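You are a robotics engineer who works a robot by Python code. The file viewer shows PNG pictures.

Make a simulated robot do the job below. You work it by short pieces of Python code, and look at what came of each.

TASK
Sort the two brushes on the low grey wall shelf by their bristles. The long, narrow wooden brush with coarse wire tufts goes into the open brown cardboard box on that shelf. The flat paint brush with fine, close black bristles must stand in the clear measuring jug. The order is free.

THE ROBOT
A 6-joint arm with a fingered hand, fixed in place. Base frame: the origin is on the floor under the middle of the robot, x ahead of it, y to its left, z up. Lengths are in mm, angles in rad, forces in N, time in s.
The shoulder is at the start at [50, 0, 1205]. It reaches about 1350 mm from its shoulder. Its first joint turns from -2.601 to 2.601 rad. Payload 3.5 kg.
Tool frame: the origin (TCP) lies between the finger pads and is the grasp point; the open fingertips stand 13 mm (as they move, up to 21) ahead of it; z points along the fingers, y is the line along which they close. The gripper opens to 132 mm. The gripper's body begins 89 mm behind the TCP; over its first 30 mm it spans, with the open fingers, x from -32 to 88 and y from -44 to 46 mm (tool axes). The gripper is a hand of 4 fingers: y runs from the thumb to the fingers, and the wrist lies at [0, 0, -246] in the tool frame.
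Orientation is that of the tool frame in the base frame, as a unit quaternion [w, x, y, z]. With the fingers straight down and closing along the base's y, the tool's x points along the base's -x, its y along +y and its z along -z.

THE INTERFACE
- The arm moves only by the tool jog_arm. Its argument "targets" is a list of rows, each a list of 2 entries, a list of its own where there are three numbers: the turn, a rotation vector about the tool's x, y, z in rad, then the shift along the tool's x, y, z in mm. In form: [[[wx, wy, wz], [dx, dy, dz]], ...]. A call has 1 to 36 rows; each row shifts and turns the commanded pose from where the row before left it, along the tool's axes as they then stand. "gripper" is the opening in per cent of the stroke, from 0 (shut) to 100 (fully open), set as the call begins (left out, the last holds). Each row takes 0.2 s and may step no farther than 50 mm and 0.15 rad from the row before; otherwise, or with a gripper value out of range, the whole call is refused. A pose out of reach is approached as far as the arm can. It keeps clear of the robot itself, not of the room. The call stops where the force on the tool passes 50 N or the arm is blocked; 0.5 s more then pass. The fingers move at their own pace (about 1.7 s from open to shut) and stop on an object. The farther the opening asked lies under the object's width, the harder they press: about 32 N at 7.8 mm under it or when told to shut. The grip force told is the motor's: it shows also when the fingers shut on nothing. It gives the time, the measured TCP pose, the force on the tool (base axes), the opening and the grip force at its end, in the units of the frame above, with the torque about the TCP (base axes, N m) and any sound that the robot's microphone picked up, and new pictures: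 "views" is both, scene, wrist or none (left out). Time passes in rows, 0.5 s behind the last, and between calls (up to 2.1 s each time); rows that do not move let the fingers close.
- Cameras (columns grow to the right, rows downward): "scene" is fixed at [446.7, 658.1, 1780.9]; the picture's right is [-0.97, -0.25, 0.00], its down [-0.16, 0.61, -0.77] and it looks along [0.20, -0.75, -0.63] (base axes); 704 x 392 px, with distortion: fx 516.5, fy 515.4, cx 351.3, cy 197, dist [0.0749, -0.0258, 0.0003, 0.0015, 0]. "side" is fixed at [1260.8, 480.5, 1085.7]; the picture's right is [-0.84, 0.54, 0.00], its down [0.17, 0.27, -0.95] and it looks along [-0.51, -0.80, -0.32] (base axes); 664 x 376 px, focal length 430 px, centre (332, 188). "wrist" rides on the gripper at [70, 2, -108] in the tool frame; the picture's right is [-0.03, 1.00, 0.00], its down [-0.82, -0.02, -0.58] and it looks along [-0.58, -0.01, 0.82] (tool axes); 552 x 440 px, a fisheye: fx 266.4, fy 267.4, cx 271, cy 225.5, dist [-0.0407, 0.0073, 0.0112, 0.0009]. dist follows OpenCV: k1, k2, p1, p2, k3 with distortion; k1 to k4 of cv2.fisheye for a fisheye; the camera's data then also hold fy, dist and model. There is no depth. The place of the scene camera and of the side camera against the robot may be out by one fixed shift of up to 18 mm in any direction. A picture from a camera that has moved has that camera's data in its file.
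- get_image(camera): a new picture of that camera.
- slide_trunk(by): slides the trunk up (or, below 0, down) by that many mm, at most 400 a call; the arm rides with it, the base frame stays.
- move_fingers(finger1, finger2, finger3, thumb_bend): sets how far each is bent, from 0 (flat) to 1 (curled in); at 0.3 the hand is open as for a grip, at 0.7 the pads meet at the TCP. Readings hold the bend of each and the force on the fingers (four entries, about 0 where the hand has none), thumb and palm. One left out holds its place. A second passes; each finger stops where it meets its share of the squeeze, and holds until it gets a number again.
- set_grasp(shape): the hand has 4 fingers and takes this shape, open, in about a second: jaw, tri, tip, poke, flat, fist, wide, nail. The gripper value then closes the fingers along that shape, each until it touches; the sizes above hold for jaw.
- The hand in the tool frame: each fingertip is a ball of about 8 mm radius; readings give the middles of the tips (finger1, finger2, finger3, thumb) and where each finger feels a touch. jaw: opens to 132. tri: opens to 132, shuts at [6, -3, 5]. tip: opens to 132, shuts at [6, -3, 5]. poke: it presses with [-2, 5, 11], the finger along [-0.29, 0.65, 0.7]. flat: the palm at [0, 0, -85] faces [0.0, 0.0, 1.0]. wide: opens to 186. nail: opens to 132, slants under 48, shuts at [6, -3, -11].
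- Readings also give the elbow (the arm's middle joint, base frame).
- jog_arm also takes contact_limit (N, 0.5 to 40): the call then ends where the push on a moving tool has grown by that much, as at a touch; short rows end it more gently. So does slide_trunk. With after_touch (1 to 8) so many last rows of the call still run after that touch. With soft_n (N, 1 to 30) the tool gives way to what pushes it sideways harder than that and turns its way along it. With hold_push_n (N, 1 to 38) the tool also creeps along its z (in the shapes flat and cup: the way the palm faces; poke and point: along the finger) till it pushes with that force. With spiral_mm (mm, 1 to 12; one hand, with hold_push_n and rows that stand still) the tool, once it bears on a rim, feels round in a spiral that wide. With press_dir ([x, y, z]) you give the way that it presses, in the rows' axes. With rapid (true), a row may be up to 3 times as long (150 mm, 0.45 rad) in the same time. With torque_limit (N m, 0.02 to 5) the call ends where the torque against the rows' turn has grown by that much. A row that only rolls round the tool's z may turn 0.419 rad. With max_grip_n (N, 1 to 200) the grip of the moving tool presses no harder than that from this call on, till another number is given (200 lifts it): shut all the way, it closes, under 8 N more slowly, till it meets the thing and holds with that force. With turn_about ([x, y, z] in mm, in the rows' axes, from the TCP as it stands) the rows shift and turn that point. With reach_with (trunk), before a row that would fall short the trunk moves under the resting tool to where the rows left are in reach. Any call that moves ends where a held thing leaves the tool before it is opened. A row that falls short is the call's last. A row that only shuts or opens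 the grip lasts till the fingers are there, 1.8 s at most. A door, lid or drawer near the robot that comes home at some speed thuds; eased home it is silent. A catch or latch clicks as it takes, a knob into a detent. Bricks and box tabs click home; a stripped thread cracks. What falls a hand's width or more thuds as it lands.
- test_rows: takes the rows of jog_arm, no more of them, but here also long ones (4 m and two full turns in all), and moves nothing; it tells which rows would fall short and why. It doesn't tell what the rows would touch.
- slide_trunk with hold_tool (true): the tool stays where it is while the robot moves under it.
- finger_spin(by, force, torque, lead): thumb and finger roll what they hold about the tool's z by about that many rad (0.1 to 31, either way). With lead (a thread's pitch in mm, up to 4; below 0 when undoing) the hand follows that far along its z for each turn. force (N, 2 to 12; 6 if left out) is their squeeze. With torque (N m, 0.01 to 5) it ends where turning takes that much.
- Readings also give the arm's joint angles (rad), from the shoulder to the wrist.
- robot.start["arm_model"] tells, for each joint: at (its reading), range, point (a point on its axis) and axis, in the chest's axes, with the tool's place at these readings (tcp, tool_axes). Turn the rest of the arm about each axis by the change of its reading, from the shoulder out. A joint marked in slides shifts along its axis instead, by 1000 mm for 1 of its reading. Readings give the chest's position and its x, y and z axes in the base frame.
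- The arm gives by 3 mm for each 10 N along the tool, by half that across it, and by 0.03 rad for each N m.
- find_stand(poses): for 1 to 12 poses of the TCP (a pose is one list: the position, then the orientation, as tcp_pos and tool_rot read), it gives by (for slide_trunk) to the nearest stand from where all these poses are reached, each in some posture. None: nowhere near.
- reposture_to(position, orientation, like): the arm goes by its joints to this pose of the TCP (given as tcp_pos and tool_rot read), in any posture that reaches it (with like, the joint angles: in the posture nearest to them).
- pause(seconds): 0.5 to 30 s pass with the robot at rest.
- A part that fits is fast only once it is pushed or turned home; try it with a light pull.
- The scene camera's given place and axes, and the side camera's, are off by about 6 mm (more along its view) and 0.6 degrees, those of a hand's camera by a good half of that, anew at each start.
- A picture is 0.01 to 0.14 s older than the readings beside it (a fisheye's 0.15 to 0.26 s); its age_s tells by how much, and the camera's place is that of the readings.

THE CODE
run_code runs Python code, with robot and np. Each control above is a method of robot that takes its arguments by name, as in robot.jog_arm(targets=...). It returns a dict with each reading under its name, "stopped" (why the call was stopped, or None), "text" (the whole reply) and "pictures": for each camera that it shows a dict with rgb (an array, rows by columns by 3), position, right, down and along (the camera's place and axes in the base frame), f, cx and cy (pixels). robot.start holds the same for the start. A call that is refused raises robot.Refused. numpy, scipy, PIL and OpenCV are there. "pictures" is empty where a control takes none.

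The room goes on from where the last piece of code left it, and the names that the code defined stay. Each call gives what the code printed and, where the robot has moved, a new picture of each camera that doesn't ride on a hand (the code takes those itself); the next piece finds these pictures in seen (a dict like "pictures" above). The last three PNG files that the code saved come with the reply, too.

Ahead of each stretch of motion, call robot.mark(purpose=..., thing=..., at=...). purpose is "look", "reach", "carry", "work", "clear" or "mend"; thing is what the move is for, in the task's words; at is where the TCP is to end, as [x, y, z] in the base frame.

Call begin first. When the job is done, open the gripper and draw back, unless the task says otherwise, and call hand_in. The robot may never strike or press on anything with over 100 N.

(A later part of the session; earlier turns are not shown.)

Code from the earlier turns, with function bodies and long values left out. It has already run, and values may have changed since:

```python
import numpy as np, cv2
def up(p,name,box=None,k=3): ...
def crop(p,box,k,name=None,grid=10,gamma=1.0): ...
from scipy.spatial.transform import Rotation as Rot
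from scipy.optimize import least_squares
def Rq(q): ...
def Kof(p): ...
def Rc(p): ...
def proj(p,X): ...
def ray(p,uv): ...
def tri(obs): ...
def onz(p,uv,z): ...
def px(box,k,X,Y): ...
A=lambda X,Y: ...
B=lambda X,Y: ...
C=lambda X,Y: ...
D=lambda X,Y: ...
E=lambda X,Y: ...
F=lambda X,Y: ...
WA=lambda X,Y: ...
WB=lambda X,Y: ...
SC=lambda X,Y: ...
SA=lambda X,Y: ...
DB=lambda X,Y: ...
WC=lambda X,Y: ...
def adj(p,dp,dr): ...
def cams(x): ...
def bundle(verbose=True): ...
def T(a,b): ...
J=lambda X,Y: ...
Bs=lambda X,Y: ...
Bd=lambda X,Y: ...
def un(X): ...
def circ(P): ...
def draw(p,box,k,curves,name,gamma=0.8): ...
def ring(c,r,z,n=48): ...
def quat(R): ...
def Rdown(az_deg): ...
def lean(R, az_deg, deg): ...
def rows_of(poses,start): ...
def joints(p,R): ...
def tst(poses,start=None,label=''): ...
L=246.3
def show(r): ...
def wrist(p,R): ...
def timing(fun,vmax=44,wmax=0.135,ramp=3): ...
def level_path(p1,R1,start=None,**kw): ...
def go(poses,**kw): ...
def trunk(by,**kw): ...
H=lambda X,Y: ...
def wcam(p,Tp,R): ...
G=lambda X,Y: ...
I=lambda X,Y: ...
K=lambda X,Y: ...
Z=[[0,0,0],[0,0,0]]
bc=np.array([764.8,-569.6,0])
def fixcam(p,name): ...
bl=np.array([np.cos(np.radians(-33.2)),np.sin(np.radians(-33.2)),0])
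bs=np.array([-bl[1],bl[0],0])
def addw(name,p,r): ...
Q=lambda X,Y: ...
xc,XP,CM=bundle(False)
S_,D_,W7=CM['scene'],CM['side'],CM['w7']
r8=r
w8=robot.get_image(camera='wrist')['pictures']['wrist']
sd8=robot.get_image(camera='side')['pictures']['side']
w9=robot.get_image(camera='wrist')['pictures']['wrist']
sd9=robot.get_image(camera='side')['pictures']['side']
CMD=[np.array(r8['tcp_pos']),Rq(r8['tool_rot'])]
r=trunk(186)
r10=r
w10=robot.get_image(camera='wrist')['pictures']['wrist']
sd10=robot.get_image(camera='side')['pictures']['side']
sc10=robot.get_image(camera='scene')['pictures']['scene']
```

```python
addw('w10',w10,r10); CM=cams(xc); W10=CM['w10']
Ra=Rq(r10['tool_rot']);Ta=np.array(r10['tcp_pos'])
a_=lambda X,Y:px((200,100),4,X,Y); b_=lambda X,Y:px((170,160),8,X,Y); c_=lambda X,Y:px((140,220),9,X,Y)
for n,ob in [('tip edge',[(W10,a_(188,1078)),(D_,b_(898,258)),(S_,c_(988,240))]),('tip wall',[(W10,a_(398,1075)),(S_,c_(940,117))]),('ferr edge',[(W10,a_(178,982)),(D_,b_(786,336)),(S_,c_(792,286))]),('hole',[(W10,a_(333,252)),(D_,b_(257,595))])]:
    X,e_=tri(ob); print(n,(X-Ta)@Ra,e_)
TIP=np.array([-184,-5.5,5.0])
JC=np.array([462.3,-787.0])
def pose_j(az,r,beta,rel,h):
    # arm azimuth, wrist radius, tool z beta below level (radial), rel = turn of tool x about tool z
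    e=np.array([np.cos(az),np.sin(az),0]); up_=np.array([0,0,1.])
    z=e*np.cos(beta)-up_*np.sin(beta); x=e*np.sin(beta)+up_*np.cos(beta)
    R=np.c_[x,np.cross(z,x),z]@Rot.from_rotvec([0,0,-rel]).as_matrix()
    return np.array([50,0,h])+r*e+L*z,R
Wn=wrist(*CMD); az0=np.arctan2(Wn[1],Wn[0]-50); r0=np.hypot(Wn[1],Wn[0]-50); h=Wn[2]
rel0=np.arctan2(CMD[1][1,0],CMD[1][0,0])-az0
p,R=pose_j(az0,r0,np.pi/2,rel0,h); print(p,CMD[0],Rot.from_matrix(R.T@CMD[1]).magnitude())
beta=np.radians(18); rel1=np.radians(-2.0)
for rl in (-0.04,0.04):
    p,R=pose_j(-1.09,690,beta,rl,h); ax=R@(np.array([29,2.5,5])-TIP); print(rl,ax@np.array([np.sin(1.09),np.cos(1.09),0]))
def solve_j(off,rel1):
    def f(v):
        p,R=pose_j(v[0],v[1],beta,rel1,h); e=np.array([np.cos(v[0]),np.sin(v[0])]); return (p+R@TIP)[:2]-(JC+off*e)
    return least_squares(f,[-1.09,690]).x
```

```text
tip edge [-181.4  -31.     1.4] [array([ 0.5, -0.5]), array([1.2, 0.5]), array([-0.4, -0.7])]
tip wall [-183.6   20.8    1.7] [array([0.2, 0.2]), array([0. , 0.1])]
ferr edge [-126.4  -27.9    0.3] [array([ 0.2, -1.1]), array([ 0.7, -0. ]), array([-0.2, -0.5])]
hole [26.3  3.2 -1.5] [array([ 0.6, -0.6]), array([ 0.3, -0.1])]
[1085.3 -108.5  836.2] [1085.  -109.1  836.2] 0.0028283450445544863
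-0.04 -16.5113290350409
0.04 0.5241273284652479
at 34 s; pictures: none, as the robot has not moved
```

```python
TIP=np.array([-183,-5,6.5]); rel1=0.04
az1,r1_=solve_j(-11,rel1); print(np.degrees(az1),r1_)
dR=CMD[1]@pose_j(az0,r0,np.pi/2,rel0,h)[1].T; dv=Rot.from_matrix(dR).as_rotvec()
def fun(t):
    tb=1-(1-t)**1.35
    p,R=pose_j(az0+(az1-az0)*t,r0+(r1_-r0)*tb,np.pi/2+(beta-np.pi/2)*tb,rel0+(rel1-rel0)*tb,h)
    W=wrist(p,R); R=Rot.from_rotvec(dv*(1-t)).as_matrix()@R
    return W+L*R[:,2],R
path=timing(fun,vmax=40,wmax=0.11,ramp=3); print(len(path))
for p,R in path:
    cs=np.array([TIP+[0,dy,dz] for dy in(-28,28) for dz in(-7,7)])@R.T+p
    tp=p+R@TIP
    print(p,'tip',tp,'low',cs[:,2].min().round(),'box',np.array([(tp-bc)@bl,(tp-bc)@bs]),'jug',np.linalg.norm(tp[:2]-JC).round())
t=tst(path)
```

```text
-62.20074176961886 693.5960449570417
28
[1083.2 -120.2  836.2] tip [ 937.9 -231.4  827.7] low 820.0 box [-40.3 377.8] jug 731.0
[1079.3 -142.3  836.6] tip [ 929.7 -247.1  823. ] low 815.0 box [-38.7 360.2] jug 714.0
[1072.5 -175.2  837.7] tip [ 917.3 -270.1  816.3] low 807.0 box [-36.4 334.1] jug 689.0
[1063.2 -213.3  839.9] tip [ 902.8 -296.3  809.1] low 799.0 box [-34.1 304.2] jug 659.0
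[1052.3 -250.9  843. ] tip [ 888.4 -322.   802.5] low 792.0 box [-32.2 274.9] jug 631.0
[1039.8 -287.9  847. ] tip [ 873.9 -347.1  796.7] low 785.0 box [-30.5 245.9] jug 602.0
[1025.8 -324.2  851.8] tip [ 859.4 -371.8  791.6] low 780.0 box [-29.1 217.4] jug 575.0
[1010.2 -359.8  857.3] tip [ 844.8 -396.   787.4] low 775.0 box [-28.1 189.1] jug 547.0
[ 993.  -394.6  863.5] tip [ 830.  -419.8  783.9] low 771.0 box [-27.5 161. ] jug 520.0
[ 974.3 -428.4  870.4] tip [ 814.9 -443.3  781.3] low 769.0 box [-27.2 133.1] jug 492.0
[ 954.1 -461.3  877.7] tip [ 799.5 -466.5  779.6] low 767.0 box [-27.4 105.3] jug 465.0
[ 932.5 -493.1  885.5] tip [ 783.7 -489.3  778.6] low 766.0 box [-28.1  77.6] jug 438.0
[ 909.4 -523.7  893.8] tip [ 767.5 -511.8  778.5] low 766.0 box [-29.4  49.8] jug 411.0
[ 884.9 -553.2  902.3] tip [ 750.6 -533.9  779.2] low 768.0 box [-31.4  22.1] jug 384.0
[ 859.2 -581.5  911.1] tip [ 733.1 -555.8  780.7] low 770.0 box [-34.1  -5.8] jug 356.0
[ 832.1 -608.5  920.2] tip [ 715.  -577.2  782.9] low 772.0 box [-37.5 -33.7] jug 328.0
[ 803.9 -634.2  929.4] tip [ 696.  -598.3  785.8] low 776.0 box [-41.9 -61.7] jug 300.0
[ 774.6 -658.6  938.6] tip [ 676.2 -619.   789.3] low 780.0 box [-47.1 -89.8] jug 272.0
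[ 744.2 -681.7  947.8] tip [ 655.5 -639.2  793.3] low 785.0 box [ -53.4 -118.1] jug 243.0
[ 712.9 -703.5  957. ] tip [ 633.8 -658.9  797.9] low 790.0 box [ -60.8 -146.5] jug 214.0
[ 680.6 -723.9  966. ] tip [ 611.  -678.1  802.8] low 796.0 box [ -69.3 -175. ] jug 184.0
[ 647.4 -743.1  974.7] tip [ 587.2 -696.7  808.1] low 802.0 box [ -79.  -203.6] jug 154.0
[ 613.6 -761.1  983.1] tip [ 562.2 -714.8  813.4] low 808.0 box [ -90.  -232.4] jug 123.0
[ 579.  -778.   990.9] tip [ 536.  -732.3  818.8] low 814.0 box [-102.4 -261.4] jug 92.0
[ 543.8 -793.9  997.9] tip [ 508.4 -749.2  823.9] low 820.0 box [-116.2 -290.6] jug 60.0
[ 513.3 -807.2 1003. ] tip [ 483.6 -763.3  827.7] low 824.0 box [-129.3 -316.1] jug 32.0
[ 492.9 -816.1 1005.6] tip [ 466.2 -772.6  829.7] low 826.0 box [-138.7 -333.3] jug 15.0
[ 482.7 -820.8 1006.4] tip [ 457.2 -777.3  830.3] low 827.0 box [-143.7 -342.2] jug 11.0
 -> every row is in reach
at 34 s; pictures: scene, side
```

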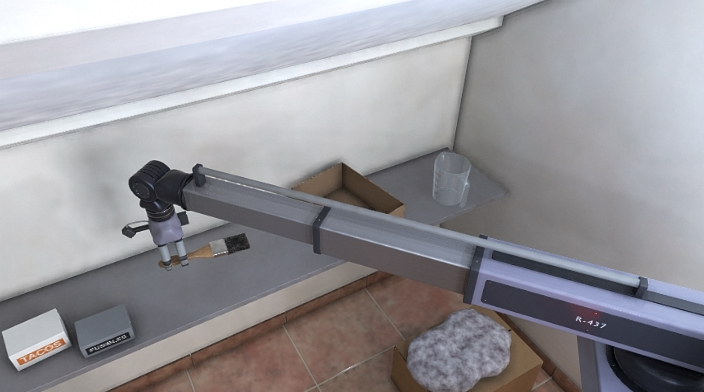

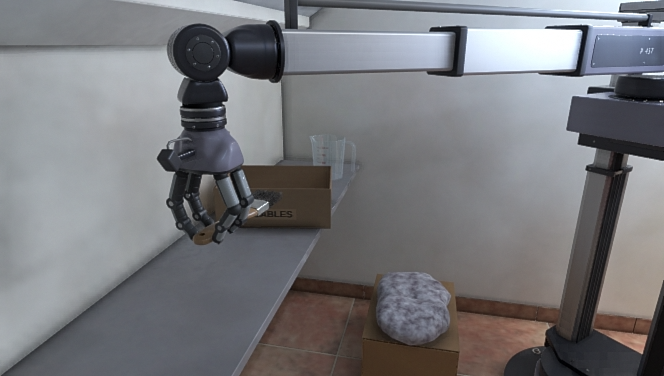

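```python
r=go(path); r11=r
w11=robot.get_image(camera='wrist')['pictures']['wrist']
sd11=robot.get_image(camera='side')['pictures']['side']
sc11=robot.get_image(camera='scene')['pictures']['scene']
addw('w11',w11,r11); CM=cams(xc)
Ra=Rq(r11['tool_rot']);Ta=np.array(r11['tcp_pos'])
cs=np.array([TIP+[0,dy,dz] for dy in(-26,26) for dz in(-6,6)])@Ra.T+Ta
rings=[ring(JC,59,780),ring(JC,49,638),cs]
draw(CM['w11'],(150,120,410,420),4,rings,'a.png',gamma=0.7)
draw(fixcam(sd11,'side'),(280,50,400,190),7,rings,'b.png')
draw(fixcam(sc11,'scene'),(400,70,520,215),7,rings,'c.png')
```

```text
stopped None | time_s 39.8 | tcp_pos [482.2, -821.1, 1007.4] | tool_rot [0.314, 0.701, -0.403, 0.498] | contact_force [-0.5, 0.4, -0.4] | moment [-0.01, 0.0, 0.0] | width 22.1 | gripper_force 21.9 | finger forces [19.8, 20.3, 18.9, 0.1, 21.0, 0.0] | fingertips [[17.7, 21.8, 5.0], [-17.6, 19.6, 4.1], [-17.6, -17.6, 3.9], [19.1, -16.7, 4.8]] | joint angles [1.086, 0.0, 0.106, 0.106, 0.009, -0.312, 1.52] | chest position [0.3, -0.4, 1081.4] | 
['touch: [[16.7, 16.9, 5.1], [-18.1, 13.4, 4.8], [-17.9, -12.9, 4.1], [17.9, -12.5, 5.2]]']
at 40 s; pictures: scene, side, a.png, b.png, c.png
```

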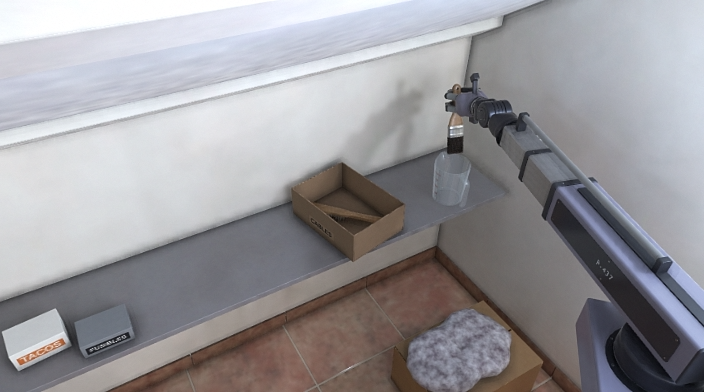

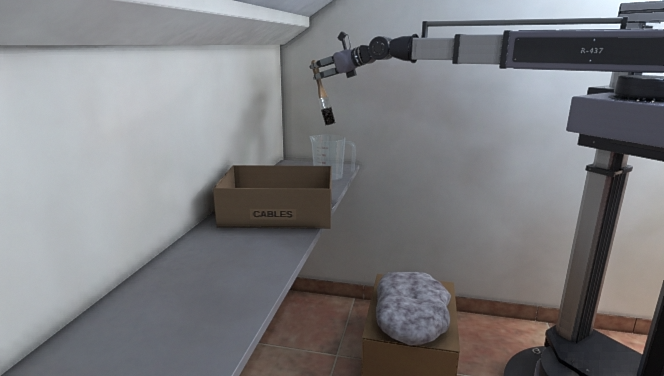

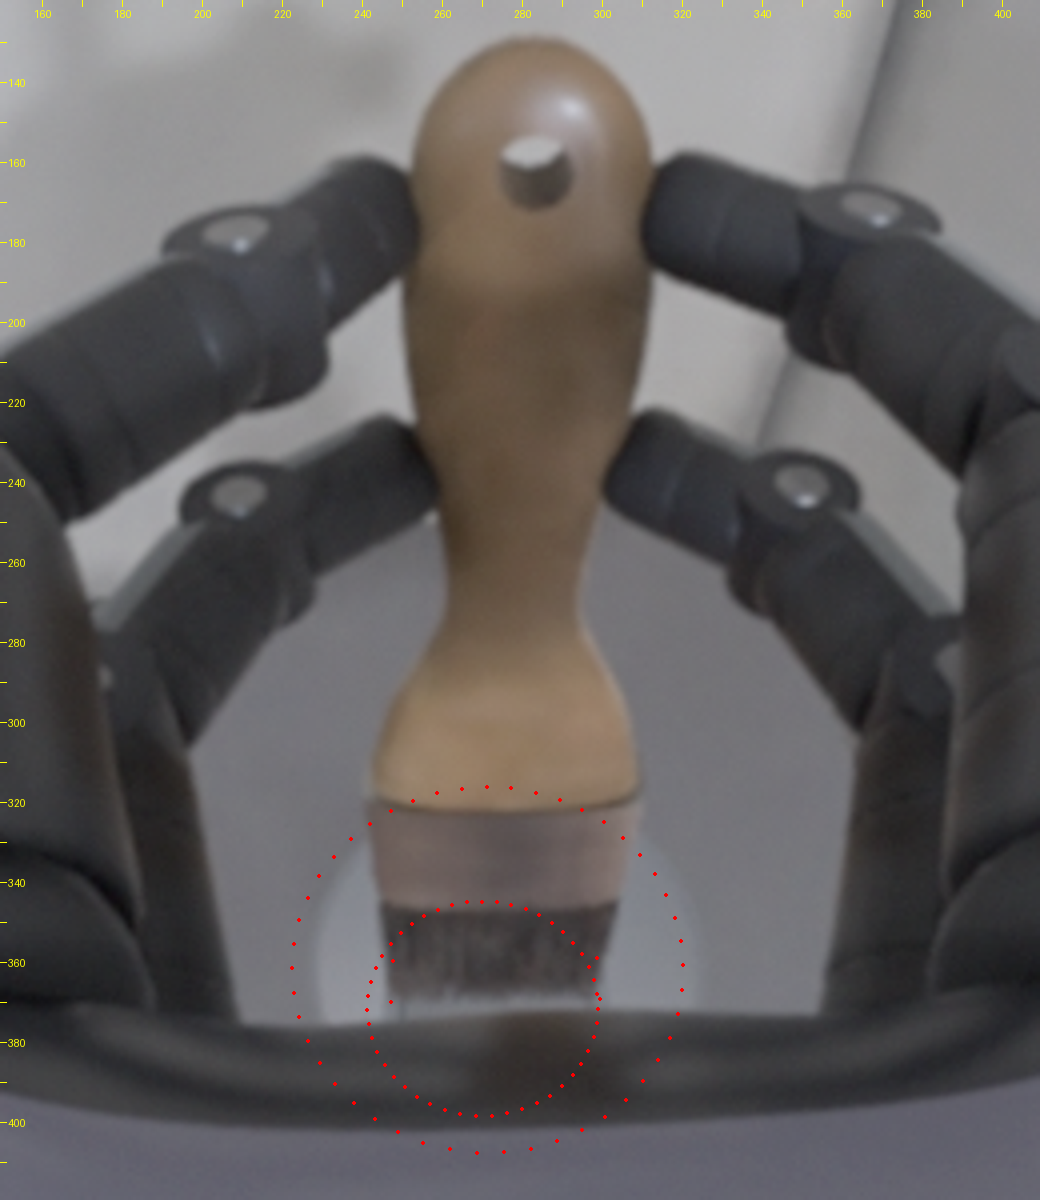

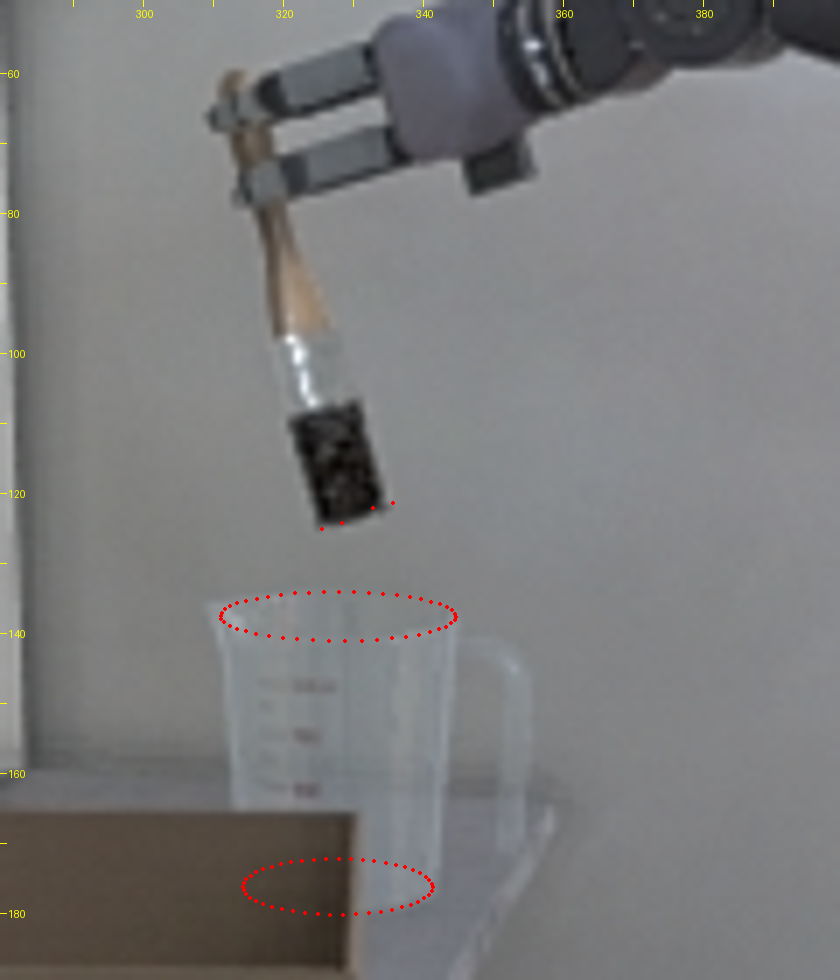

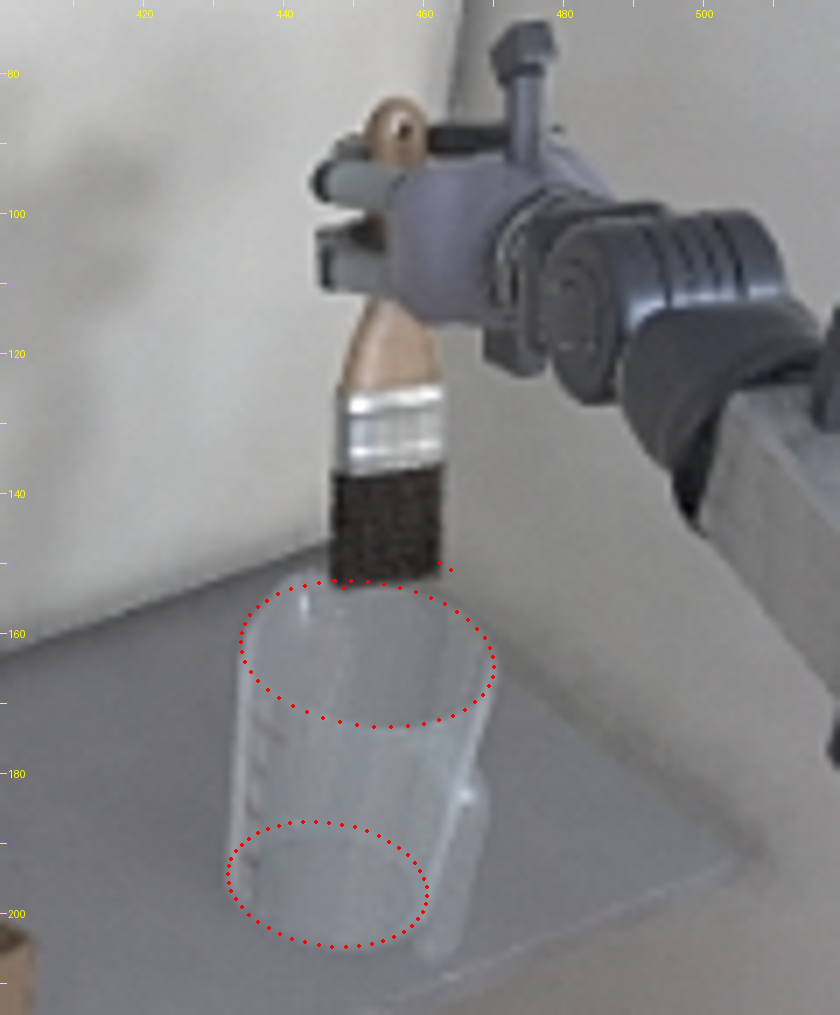

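```python
r=trunk(-172)
ok=(not r['stopped']) and np.linalg.norm(r['contact_force'])<3
if ok: r=trunk(-20,contact_limit=2)
r12=r
w12=robot.get_image(camera='wrist')['pictures']['wrist']
sd12=robot.get_image(camera='side')['pictures']['side']
sc12=robot.get_image(camera='scene')['pictures']['scene']
crop(w12,(130,110,430,420),3,'a.png',gamma=0.7)
draw(fixcam(sd12,'side'),(290,95,390,190),9,rings[:2],'b.png')
draw(fixcam(sc12,'scene'),(410,115,510,215),9,rings[:2],'c.png')
```

```text
stopped None | time_s 42.2 | tcp_pos [483.9, -821.1, 834.1] | tool_rot [0.313, 0.702, -0.403, 0.496] | contact_force [-0.6, -1.0, -0.9] | moment [0.01, -0.01, 0.0] | width 22.1 | gripper_force 21.4 | finger forces [19.9, 20.6, 19.4, 0.1, 21.0, 0.0] | fingertips [[17.7, 21.8, 5.0], [-17.6, 19.6, 4.1], [-17.6, -17.6, 3.9], [19.1, -16.7, 4.8]] | joint angles [1.086, 0.0, 0.106, 0.106, 0.003, -0.316, 1.525] | chest position [-0.7, -1.2, 911.8] | 
['touch: [[17.3, 17.4, 5.5], [-18.4, 13.4, 5.1], [-18.0, -11.6, 3.7], [17.7, -11.4, 4.6]]']
stopped the force on the tool changed by as much as was asked; the commanded pose is now the measured one | time_s 44.1 | tcp_pos [484.5, -820.5, 817.6] | tool_rot [0.313, 0.702, -0.403, 0.497] | contact_force [0.4, 0.0, 3.1] | moment [0.0, 0.03, 0.0] | width 22.2 | gripper_force 22.0 | finger forces [20.4, 20.8, 19.9, 0.1, 21.1, 0.0] | fingertips [[17.7, 21.8, 5.0], [-17.6, 19.6, 4.1], [-17.6, -17.6, 3.9], [19.1, -16.7, 4.8]] | joint angles [1.086, 0.0, 0.108, 0.108, 0.003, -0.314, 1.525] | chest position [0.7, 0.5, 892.5] | 
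['touch: [[17.4, 16.5, 5.1], [-18.0, 14.5, 4.6], [-17.6, -11.9, 4.4], [17.9, -12.2, 4.9]]', 'stopped: the force on the tool changed by as much as was asked; the commanded pose is now the measured one']
at 44 s; pictures: scene, side, a.png, b.png, c.png
```

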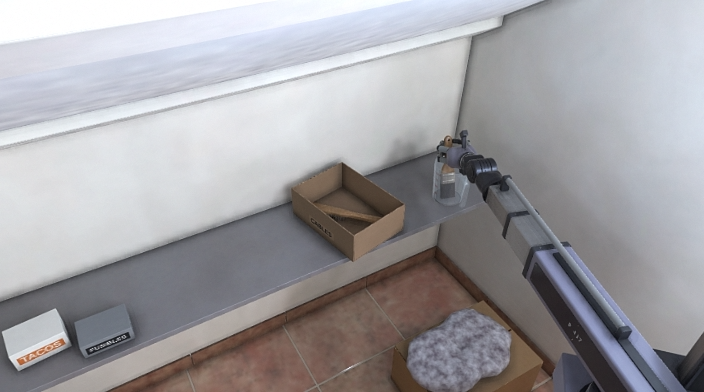

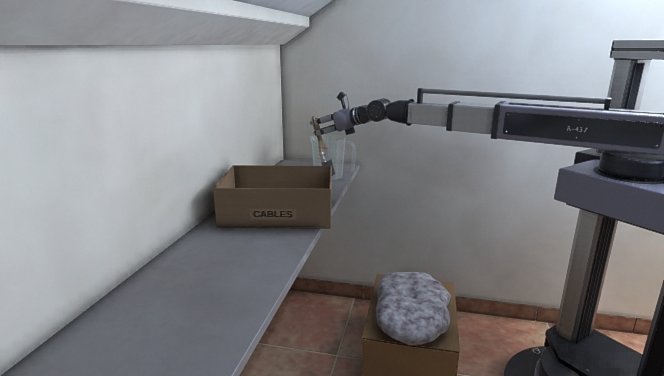

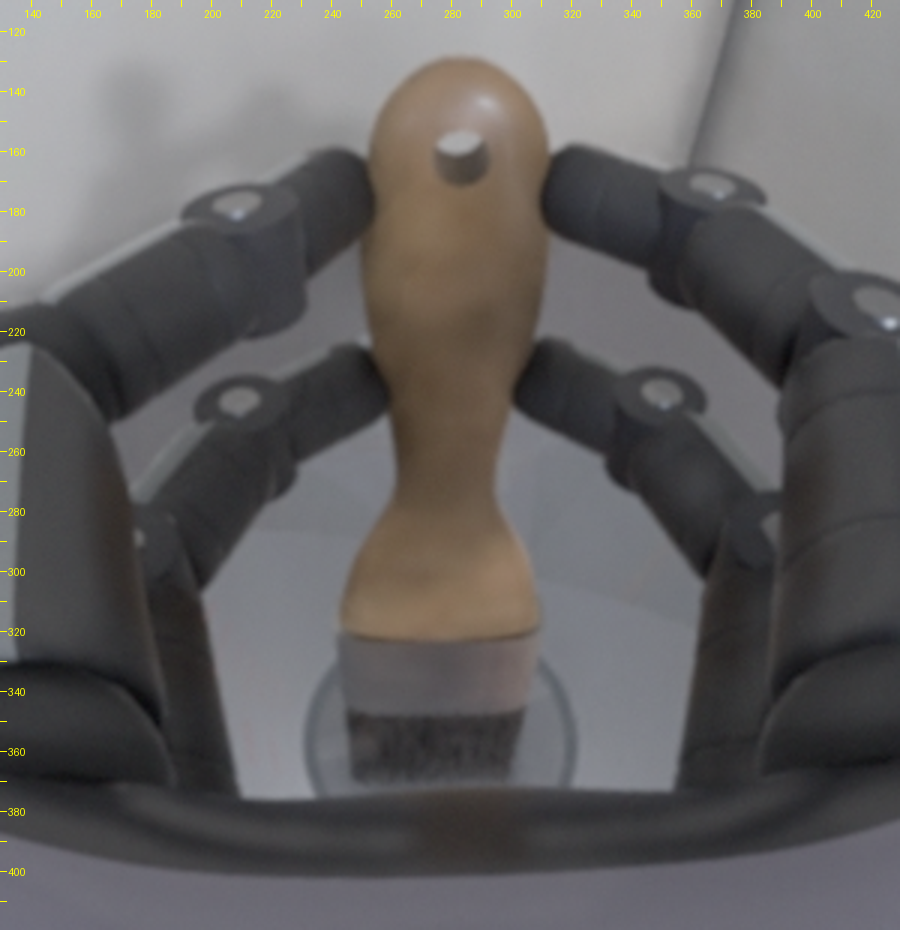

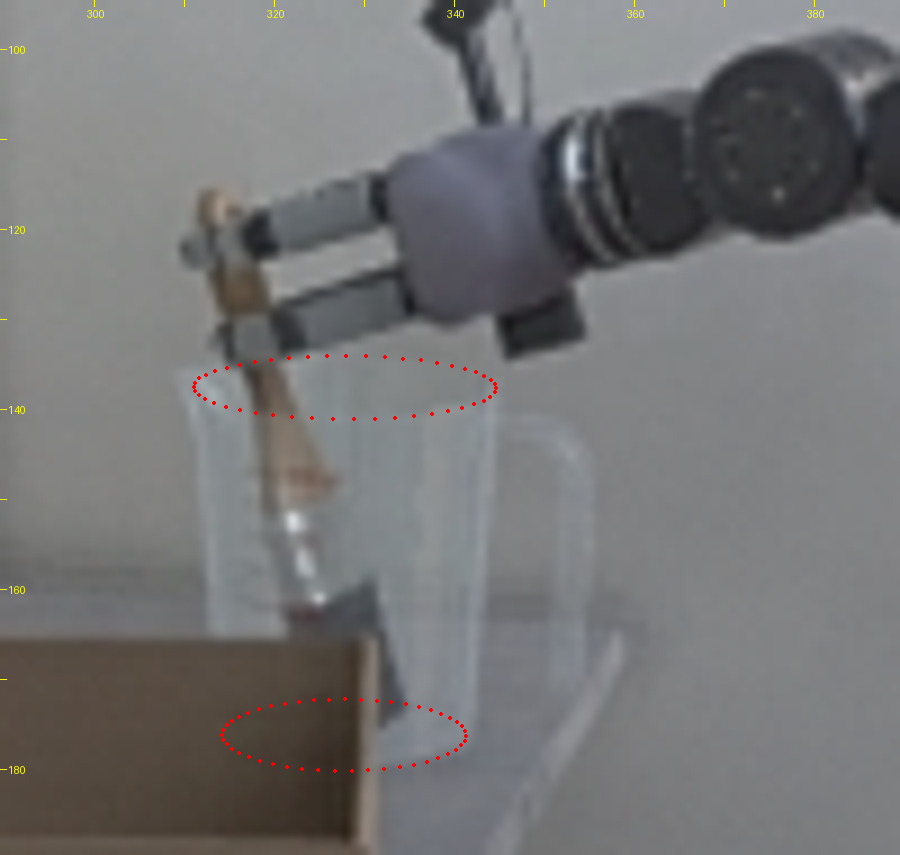

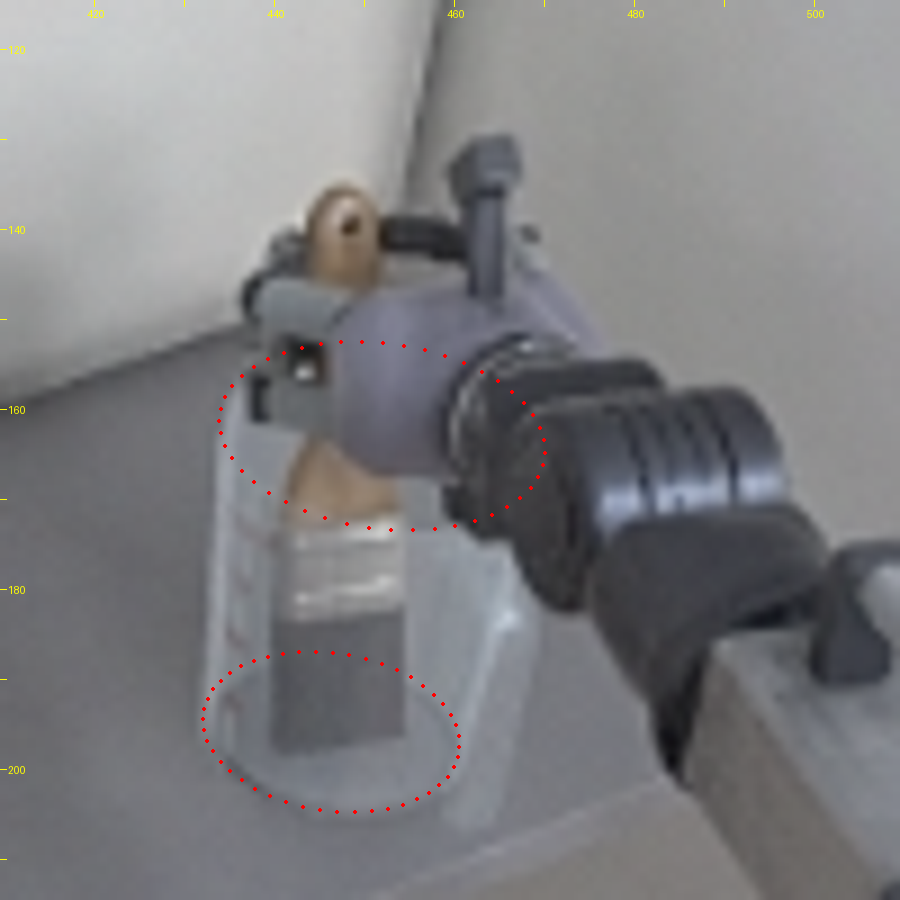

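```python
CMD=[np.array(r12['tcp_pos']),Rq(r12['tool_rot'])]
Wn=wrist(*CMD); azj=np.arctan2(Wn[1],Wn[0]-50); rj=np.hypot(Wn[1],Wn[0]-50); hj=Wn[2]
pj,Rj=pose_j(azj,rj,beta,rel1,hj); dvj=Rot.from_matrix(CMD[1]@Rj.T).as_rotvec()
def fun2(t):
    tb=1-(1-t)**2
    p,R=pose_j(azj,rj-170*t,beta-np.radians(7)*tb,rel1,hj); W=wrist(p,R); R=Rot.from_rotvec(dvj*(1-t)).as_matrix()@R
    return W+L*R[:,2],R
back=timing(fun2,vmax=32,wmax=0.1,ramp=3)
robot.mark(purpose='clear',thing='paint brush',at=back[-1][0].round(1).tolist())
r=robot.jog_arm(targets=[Z,Z],gripper=55); show(r)
w13=robot.get_image(camera='wrist')['pictures']['wrist']
sd13=robot.get_image(camera='side')['pictures']['side']
sc13=robot.get_image(camera='scene')['pictures']['scene']
crop(w13,(130,110,430,420),3,'a.png',gamma=0.7)
draw(fixcam(sd13,'side'),(290,95,390,190),9,rings[:2],'b.png')
draw(fixcam(sc13,'scene'),(410,115,510,215),9,rings[:2],'c.png')
print([p for p,R in back]); tst(back);
```

```text
stopped None | time_s 45.8 | tcp_pos [484.4, -820.5, 817.4] | tool_rot [0.314, 0.701, -0.404, 0.496] | contact_force [-0.3, -0.5, -0.1] | moment [-0.01, 0.01, 0.04] | width 71.8 | gripper_force 0.2 | finger forces [0.0, 0.0, 0.1, 0.1, 0.0, 0.0] | fingertips [[17.0, 43.4, 4.7], [-18.4, 43.3, 4.9], [-18.2, -43.9, 4.9], [18.9, -44.5, 4.8]] | joint angles [1.086, 0.0, 0.106, 0.106, 0.003, -0.314, 1.525] | chest position [0.8, 0.4, 892.5] | 
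[array([ 480.7, -813.3,  820.6]), array([ 472.9, -798.6,  826.2]), array([ 461.1, -776.4,  833.3]), array([ 447.1, -750. ,  839.7]), array([ 432.9, -723.3,  844.1]), array([ 420.6, -700.2,  846.2]), array([ 412.5, -684.8,  846.9]), array([ 408.4, -677.1,  847. ])]
 -> every row is in reach
at 46 s; pictures: scene, side, a.png, b.png, c.png
```

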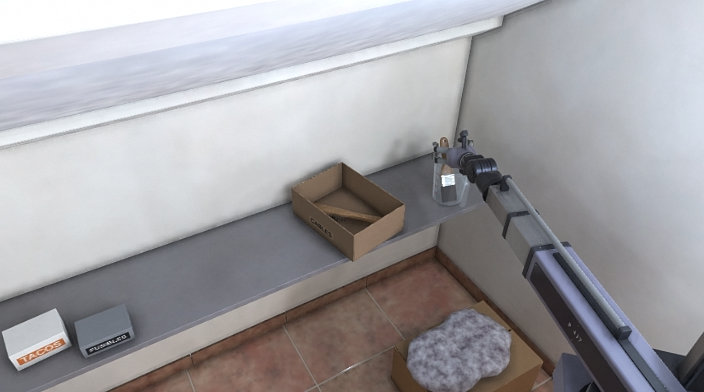

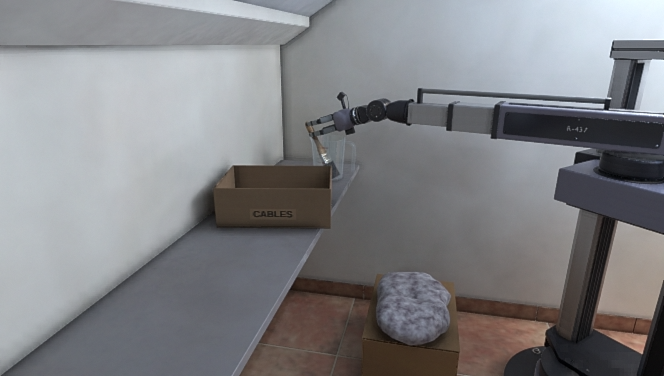

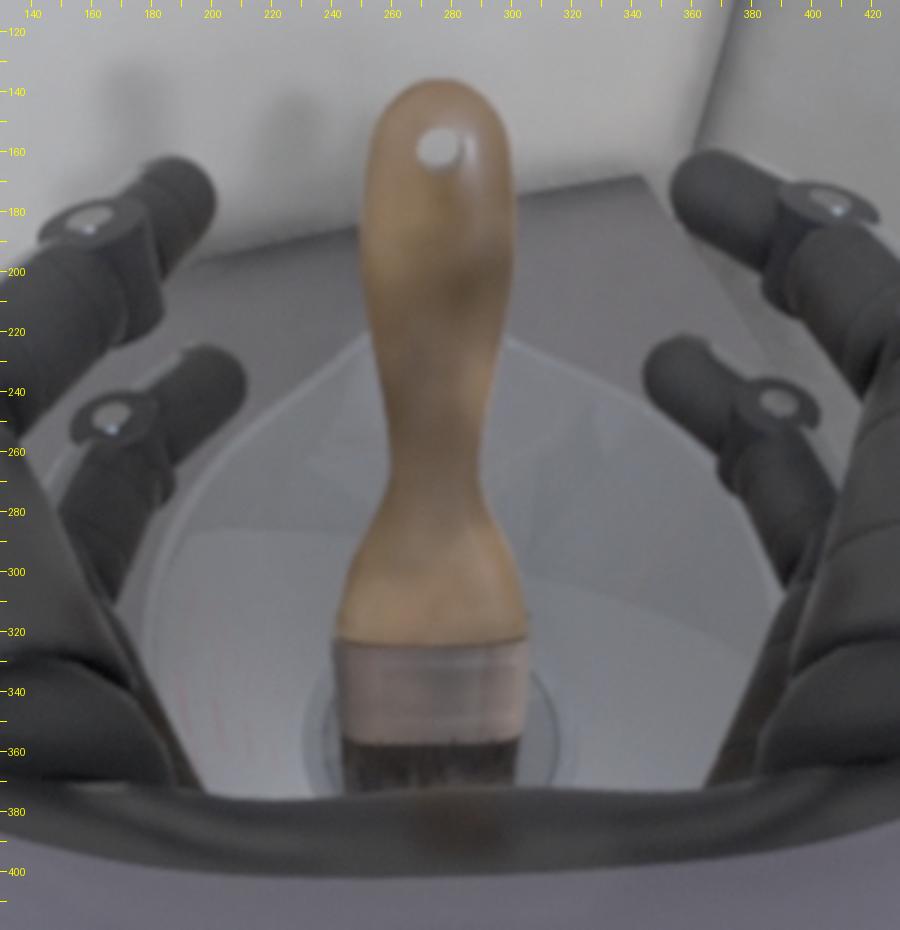

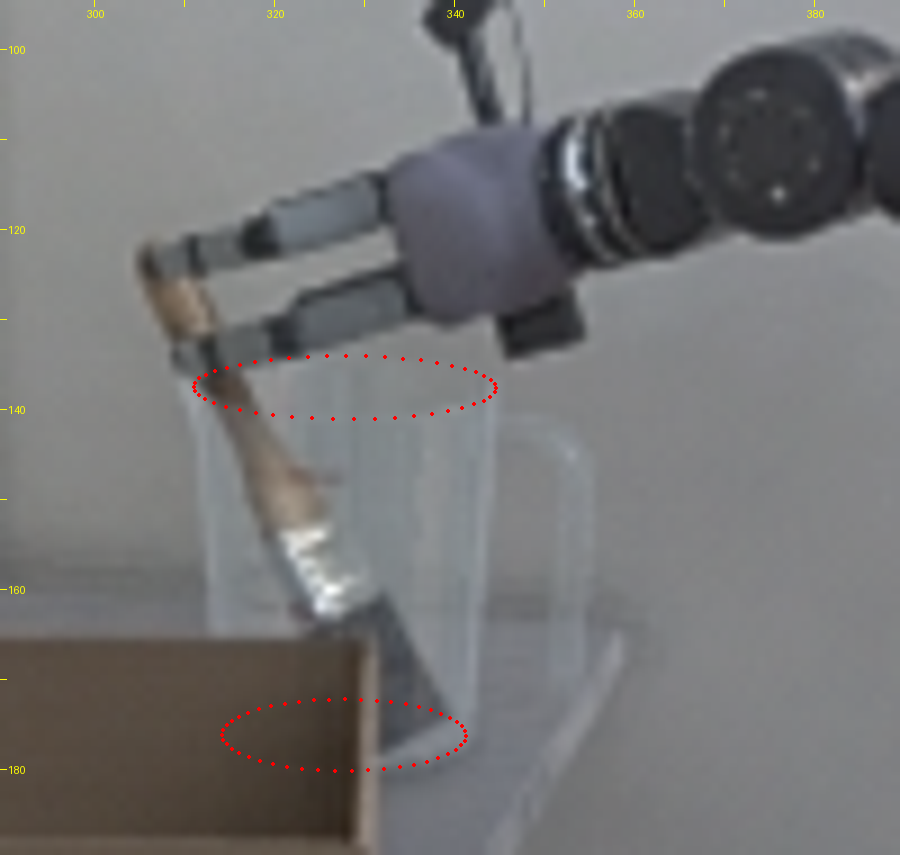

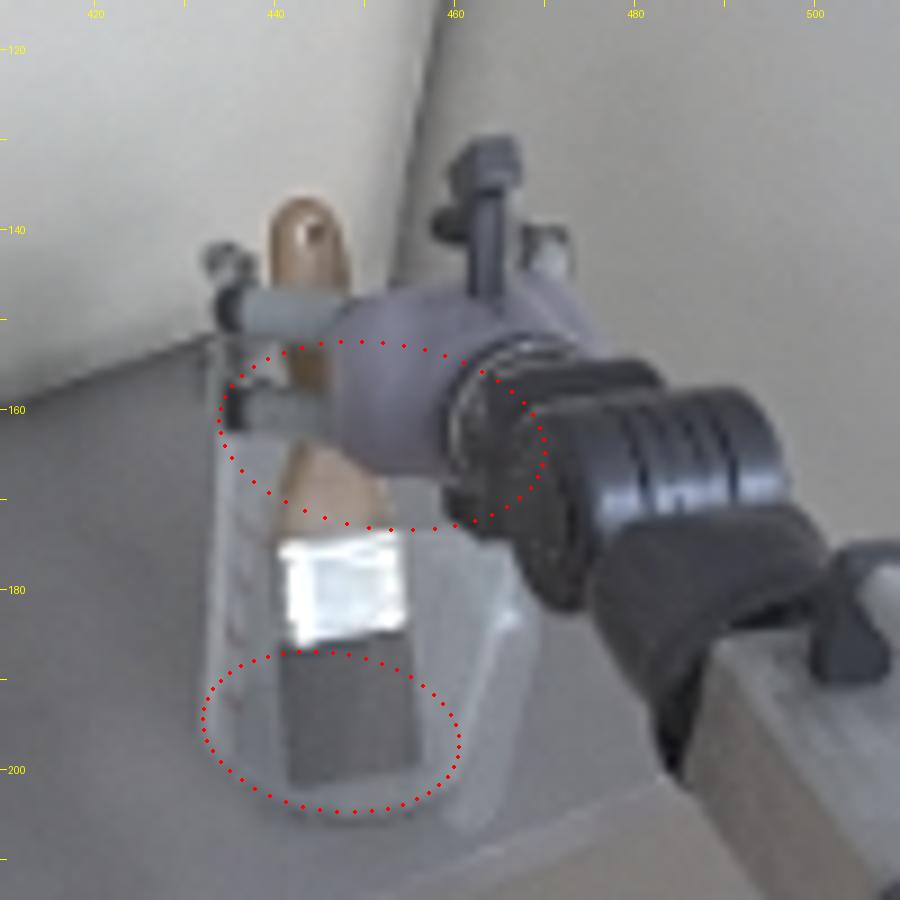

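```python
r=go(back)
w14=robot.get_image(camera='wrist')['pictures']['wrist']
sd14=robot.get_image(camera='side')['pictures']['side']
sc14=robot.get_image(camera='scene')['pictures']['scene']
crop(w14,(100,120,450,420),3,'a.png',gamma=0.7)
draw(fixcam(sd14,'side'),(200,95,400,240),6,rings[:2],'b.png')
draw(fixcam(sc14,'scene'),(280,115,520,270),5,rings[:2],'c.png')
```

```text
stopped None | time_s 47.8 | tcp_pos [409.0, -677.6, 846.7] | tool_rot [0.339, 0.669, -0.384, 0.539] | contact_force [-0.2, 0.0, 0.4] | moment [0.01, -0.02, 0.02] | width 71.8 | gripper_force 0.1 | finger forces [0.0, 0.0, 0.0, 0.1, 0.0, 0.0] | fingertips [[17.0, 43.4, 4.7], [-18.4, 43.3, 4.9], [-18.2, -43.9, 4.9], [18.9, -44.5, 4.8]] | joint angles [1.084, 0.0, 0.023, 0.023, 0.005, -0.19, 1.525] | chest position [0.8, 0.4, 892.5] |
at 48 s; pictures: scene, side, a.png, b.png, c.png
```

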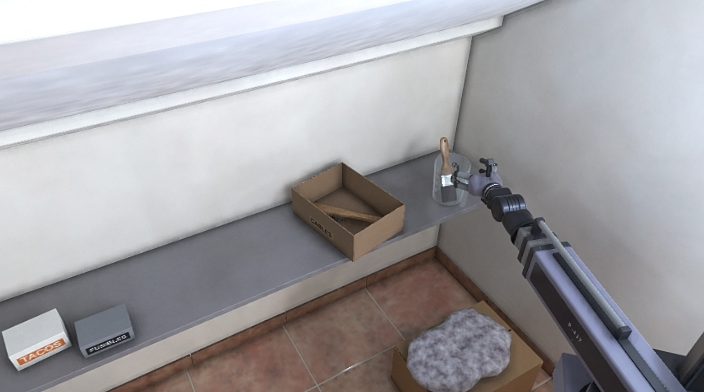

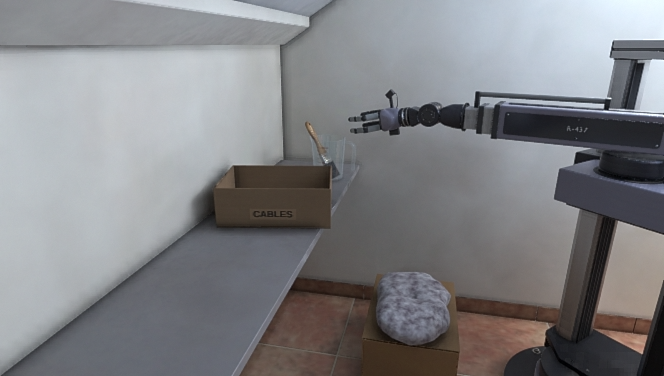

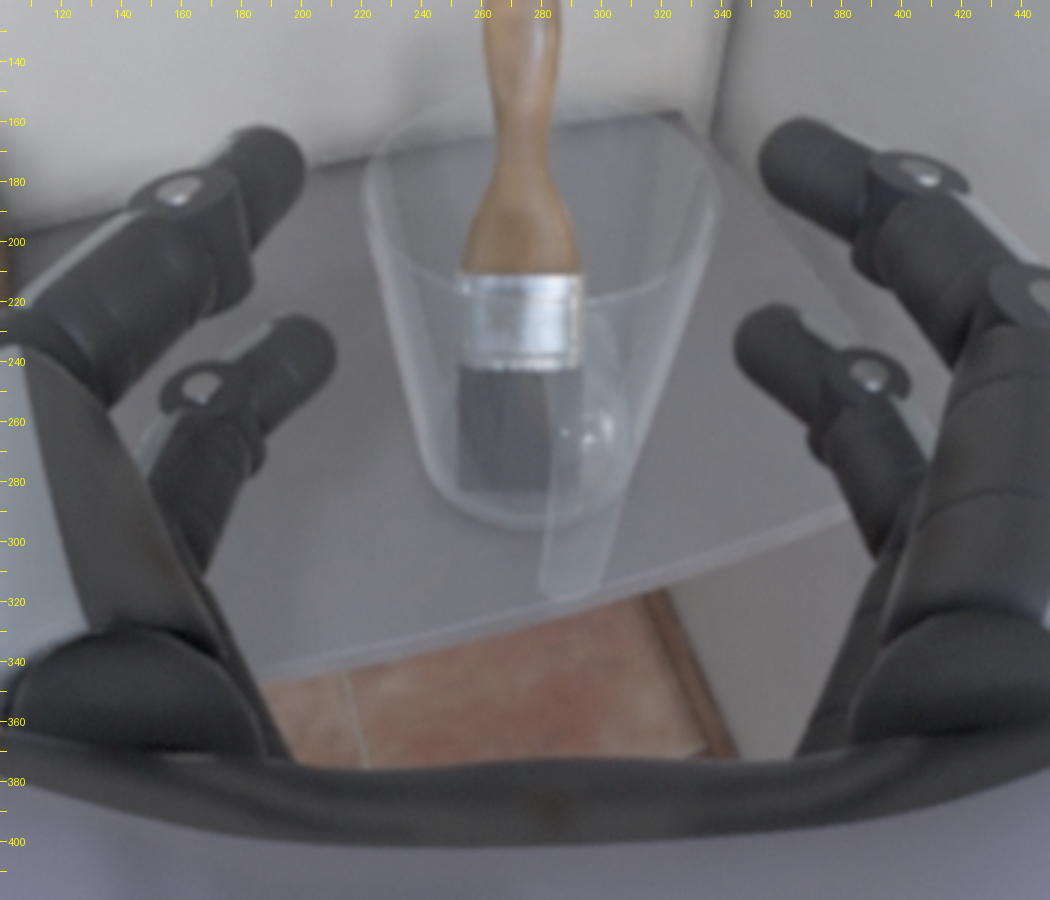

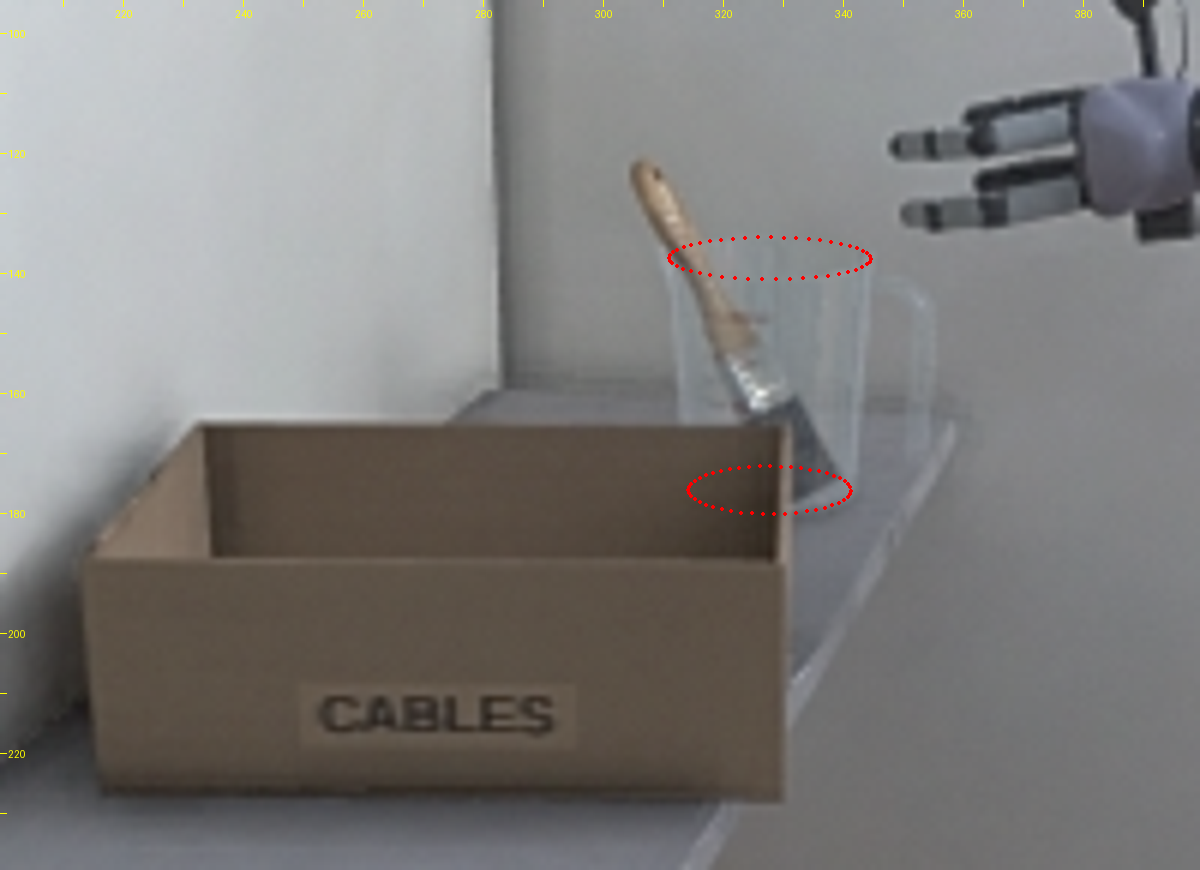

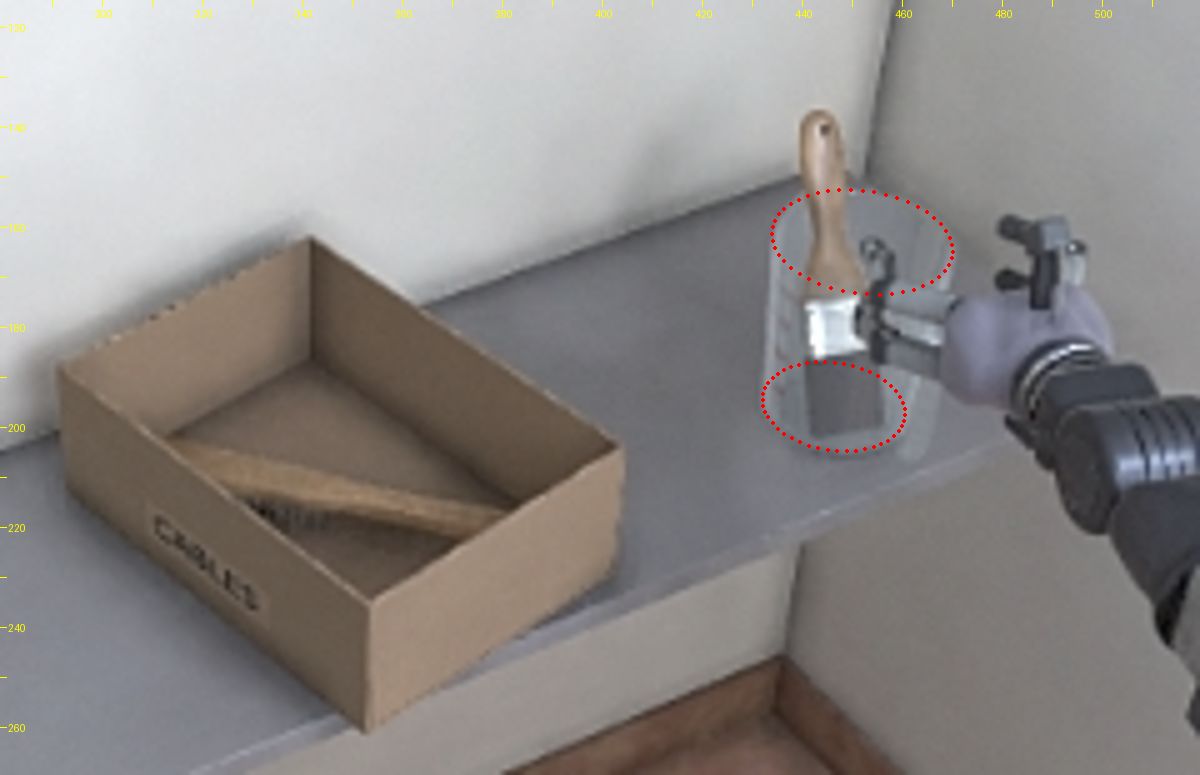

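Request:
hand_in()

```text
Handed in.
```

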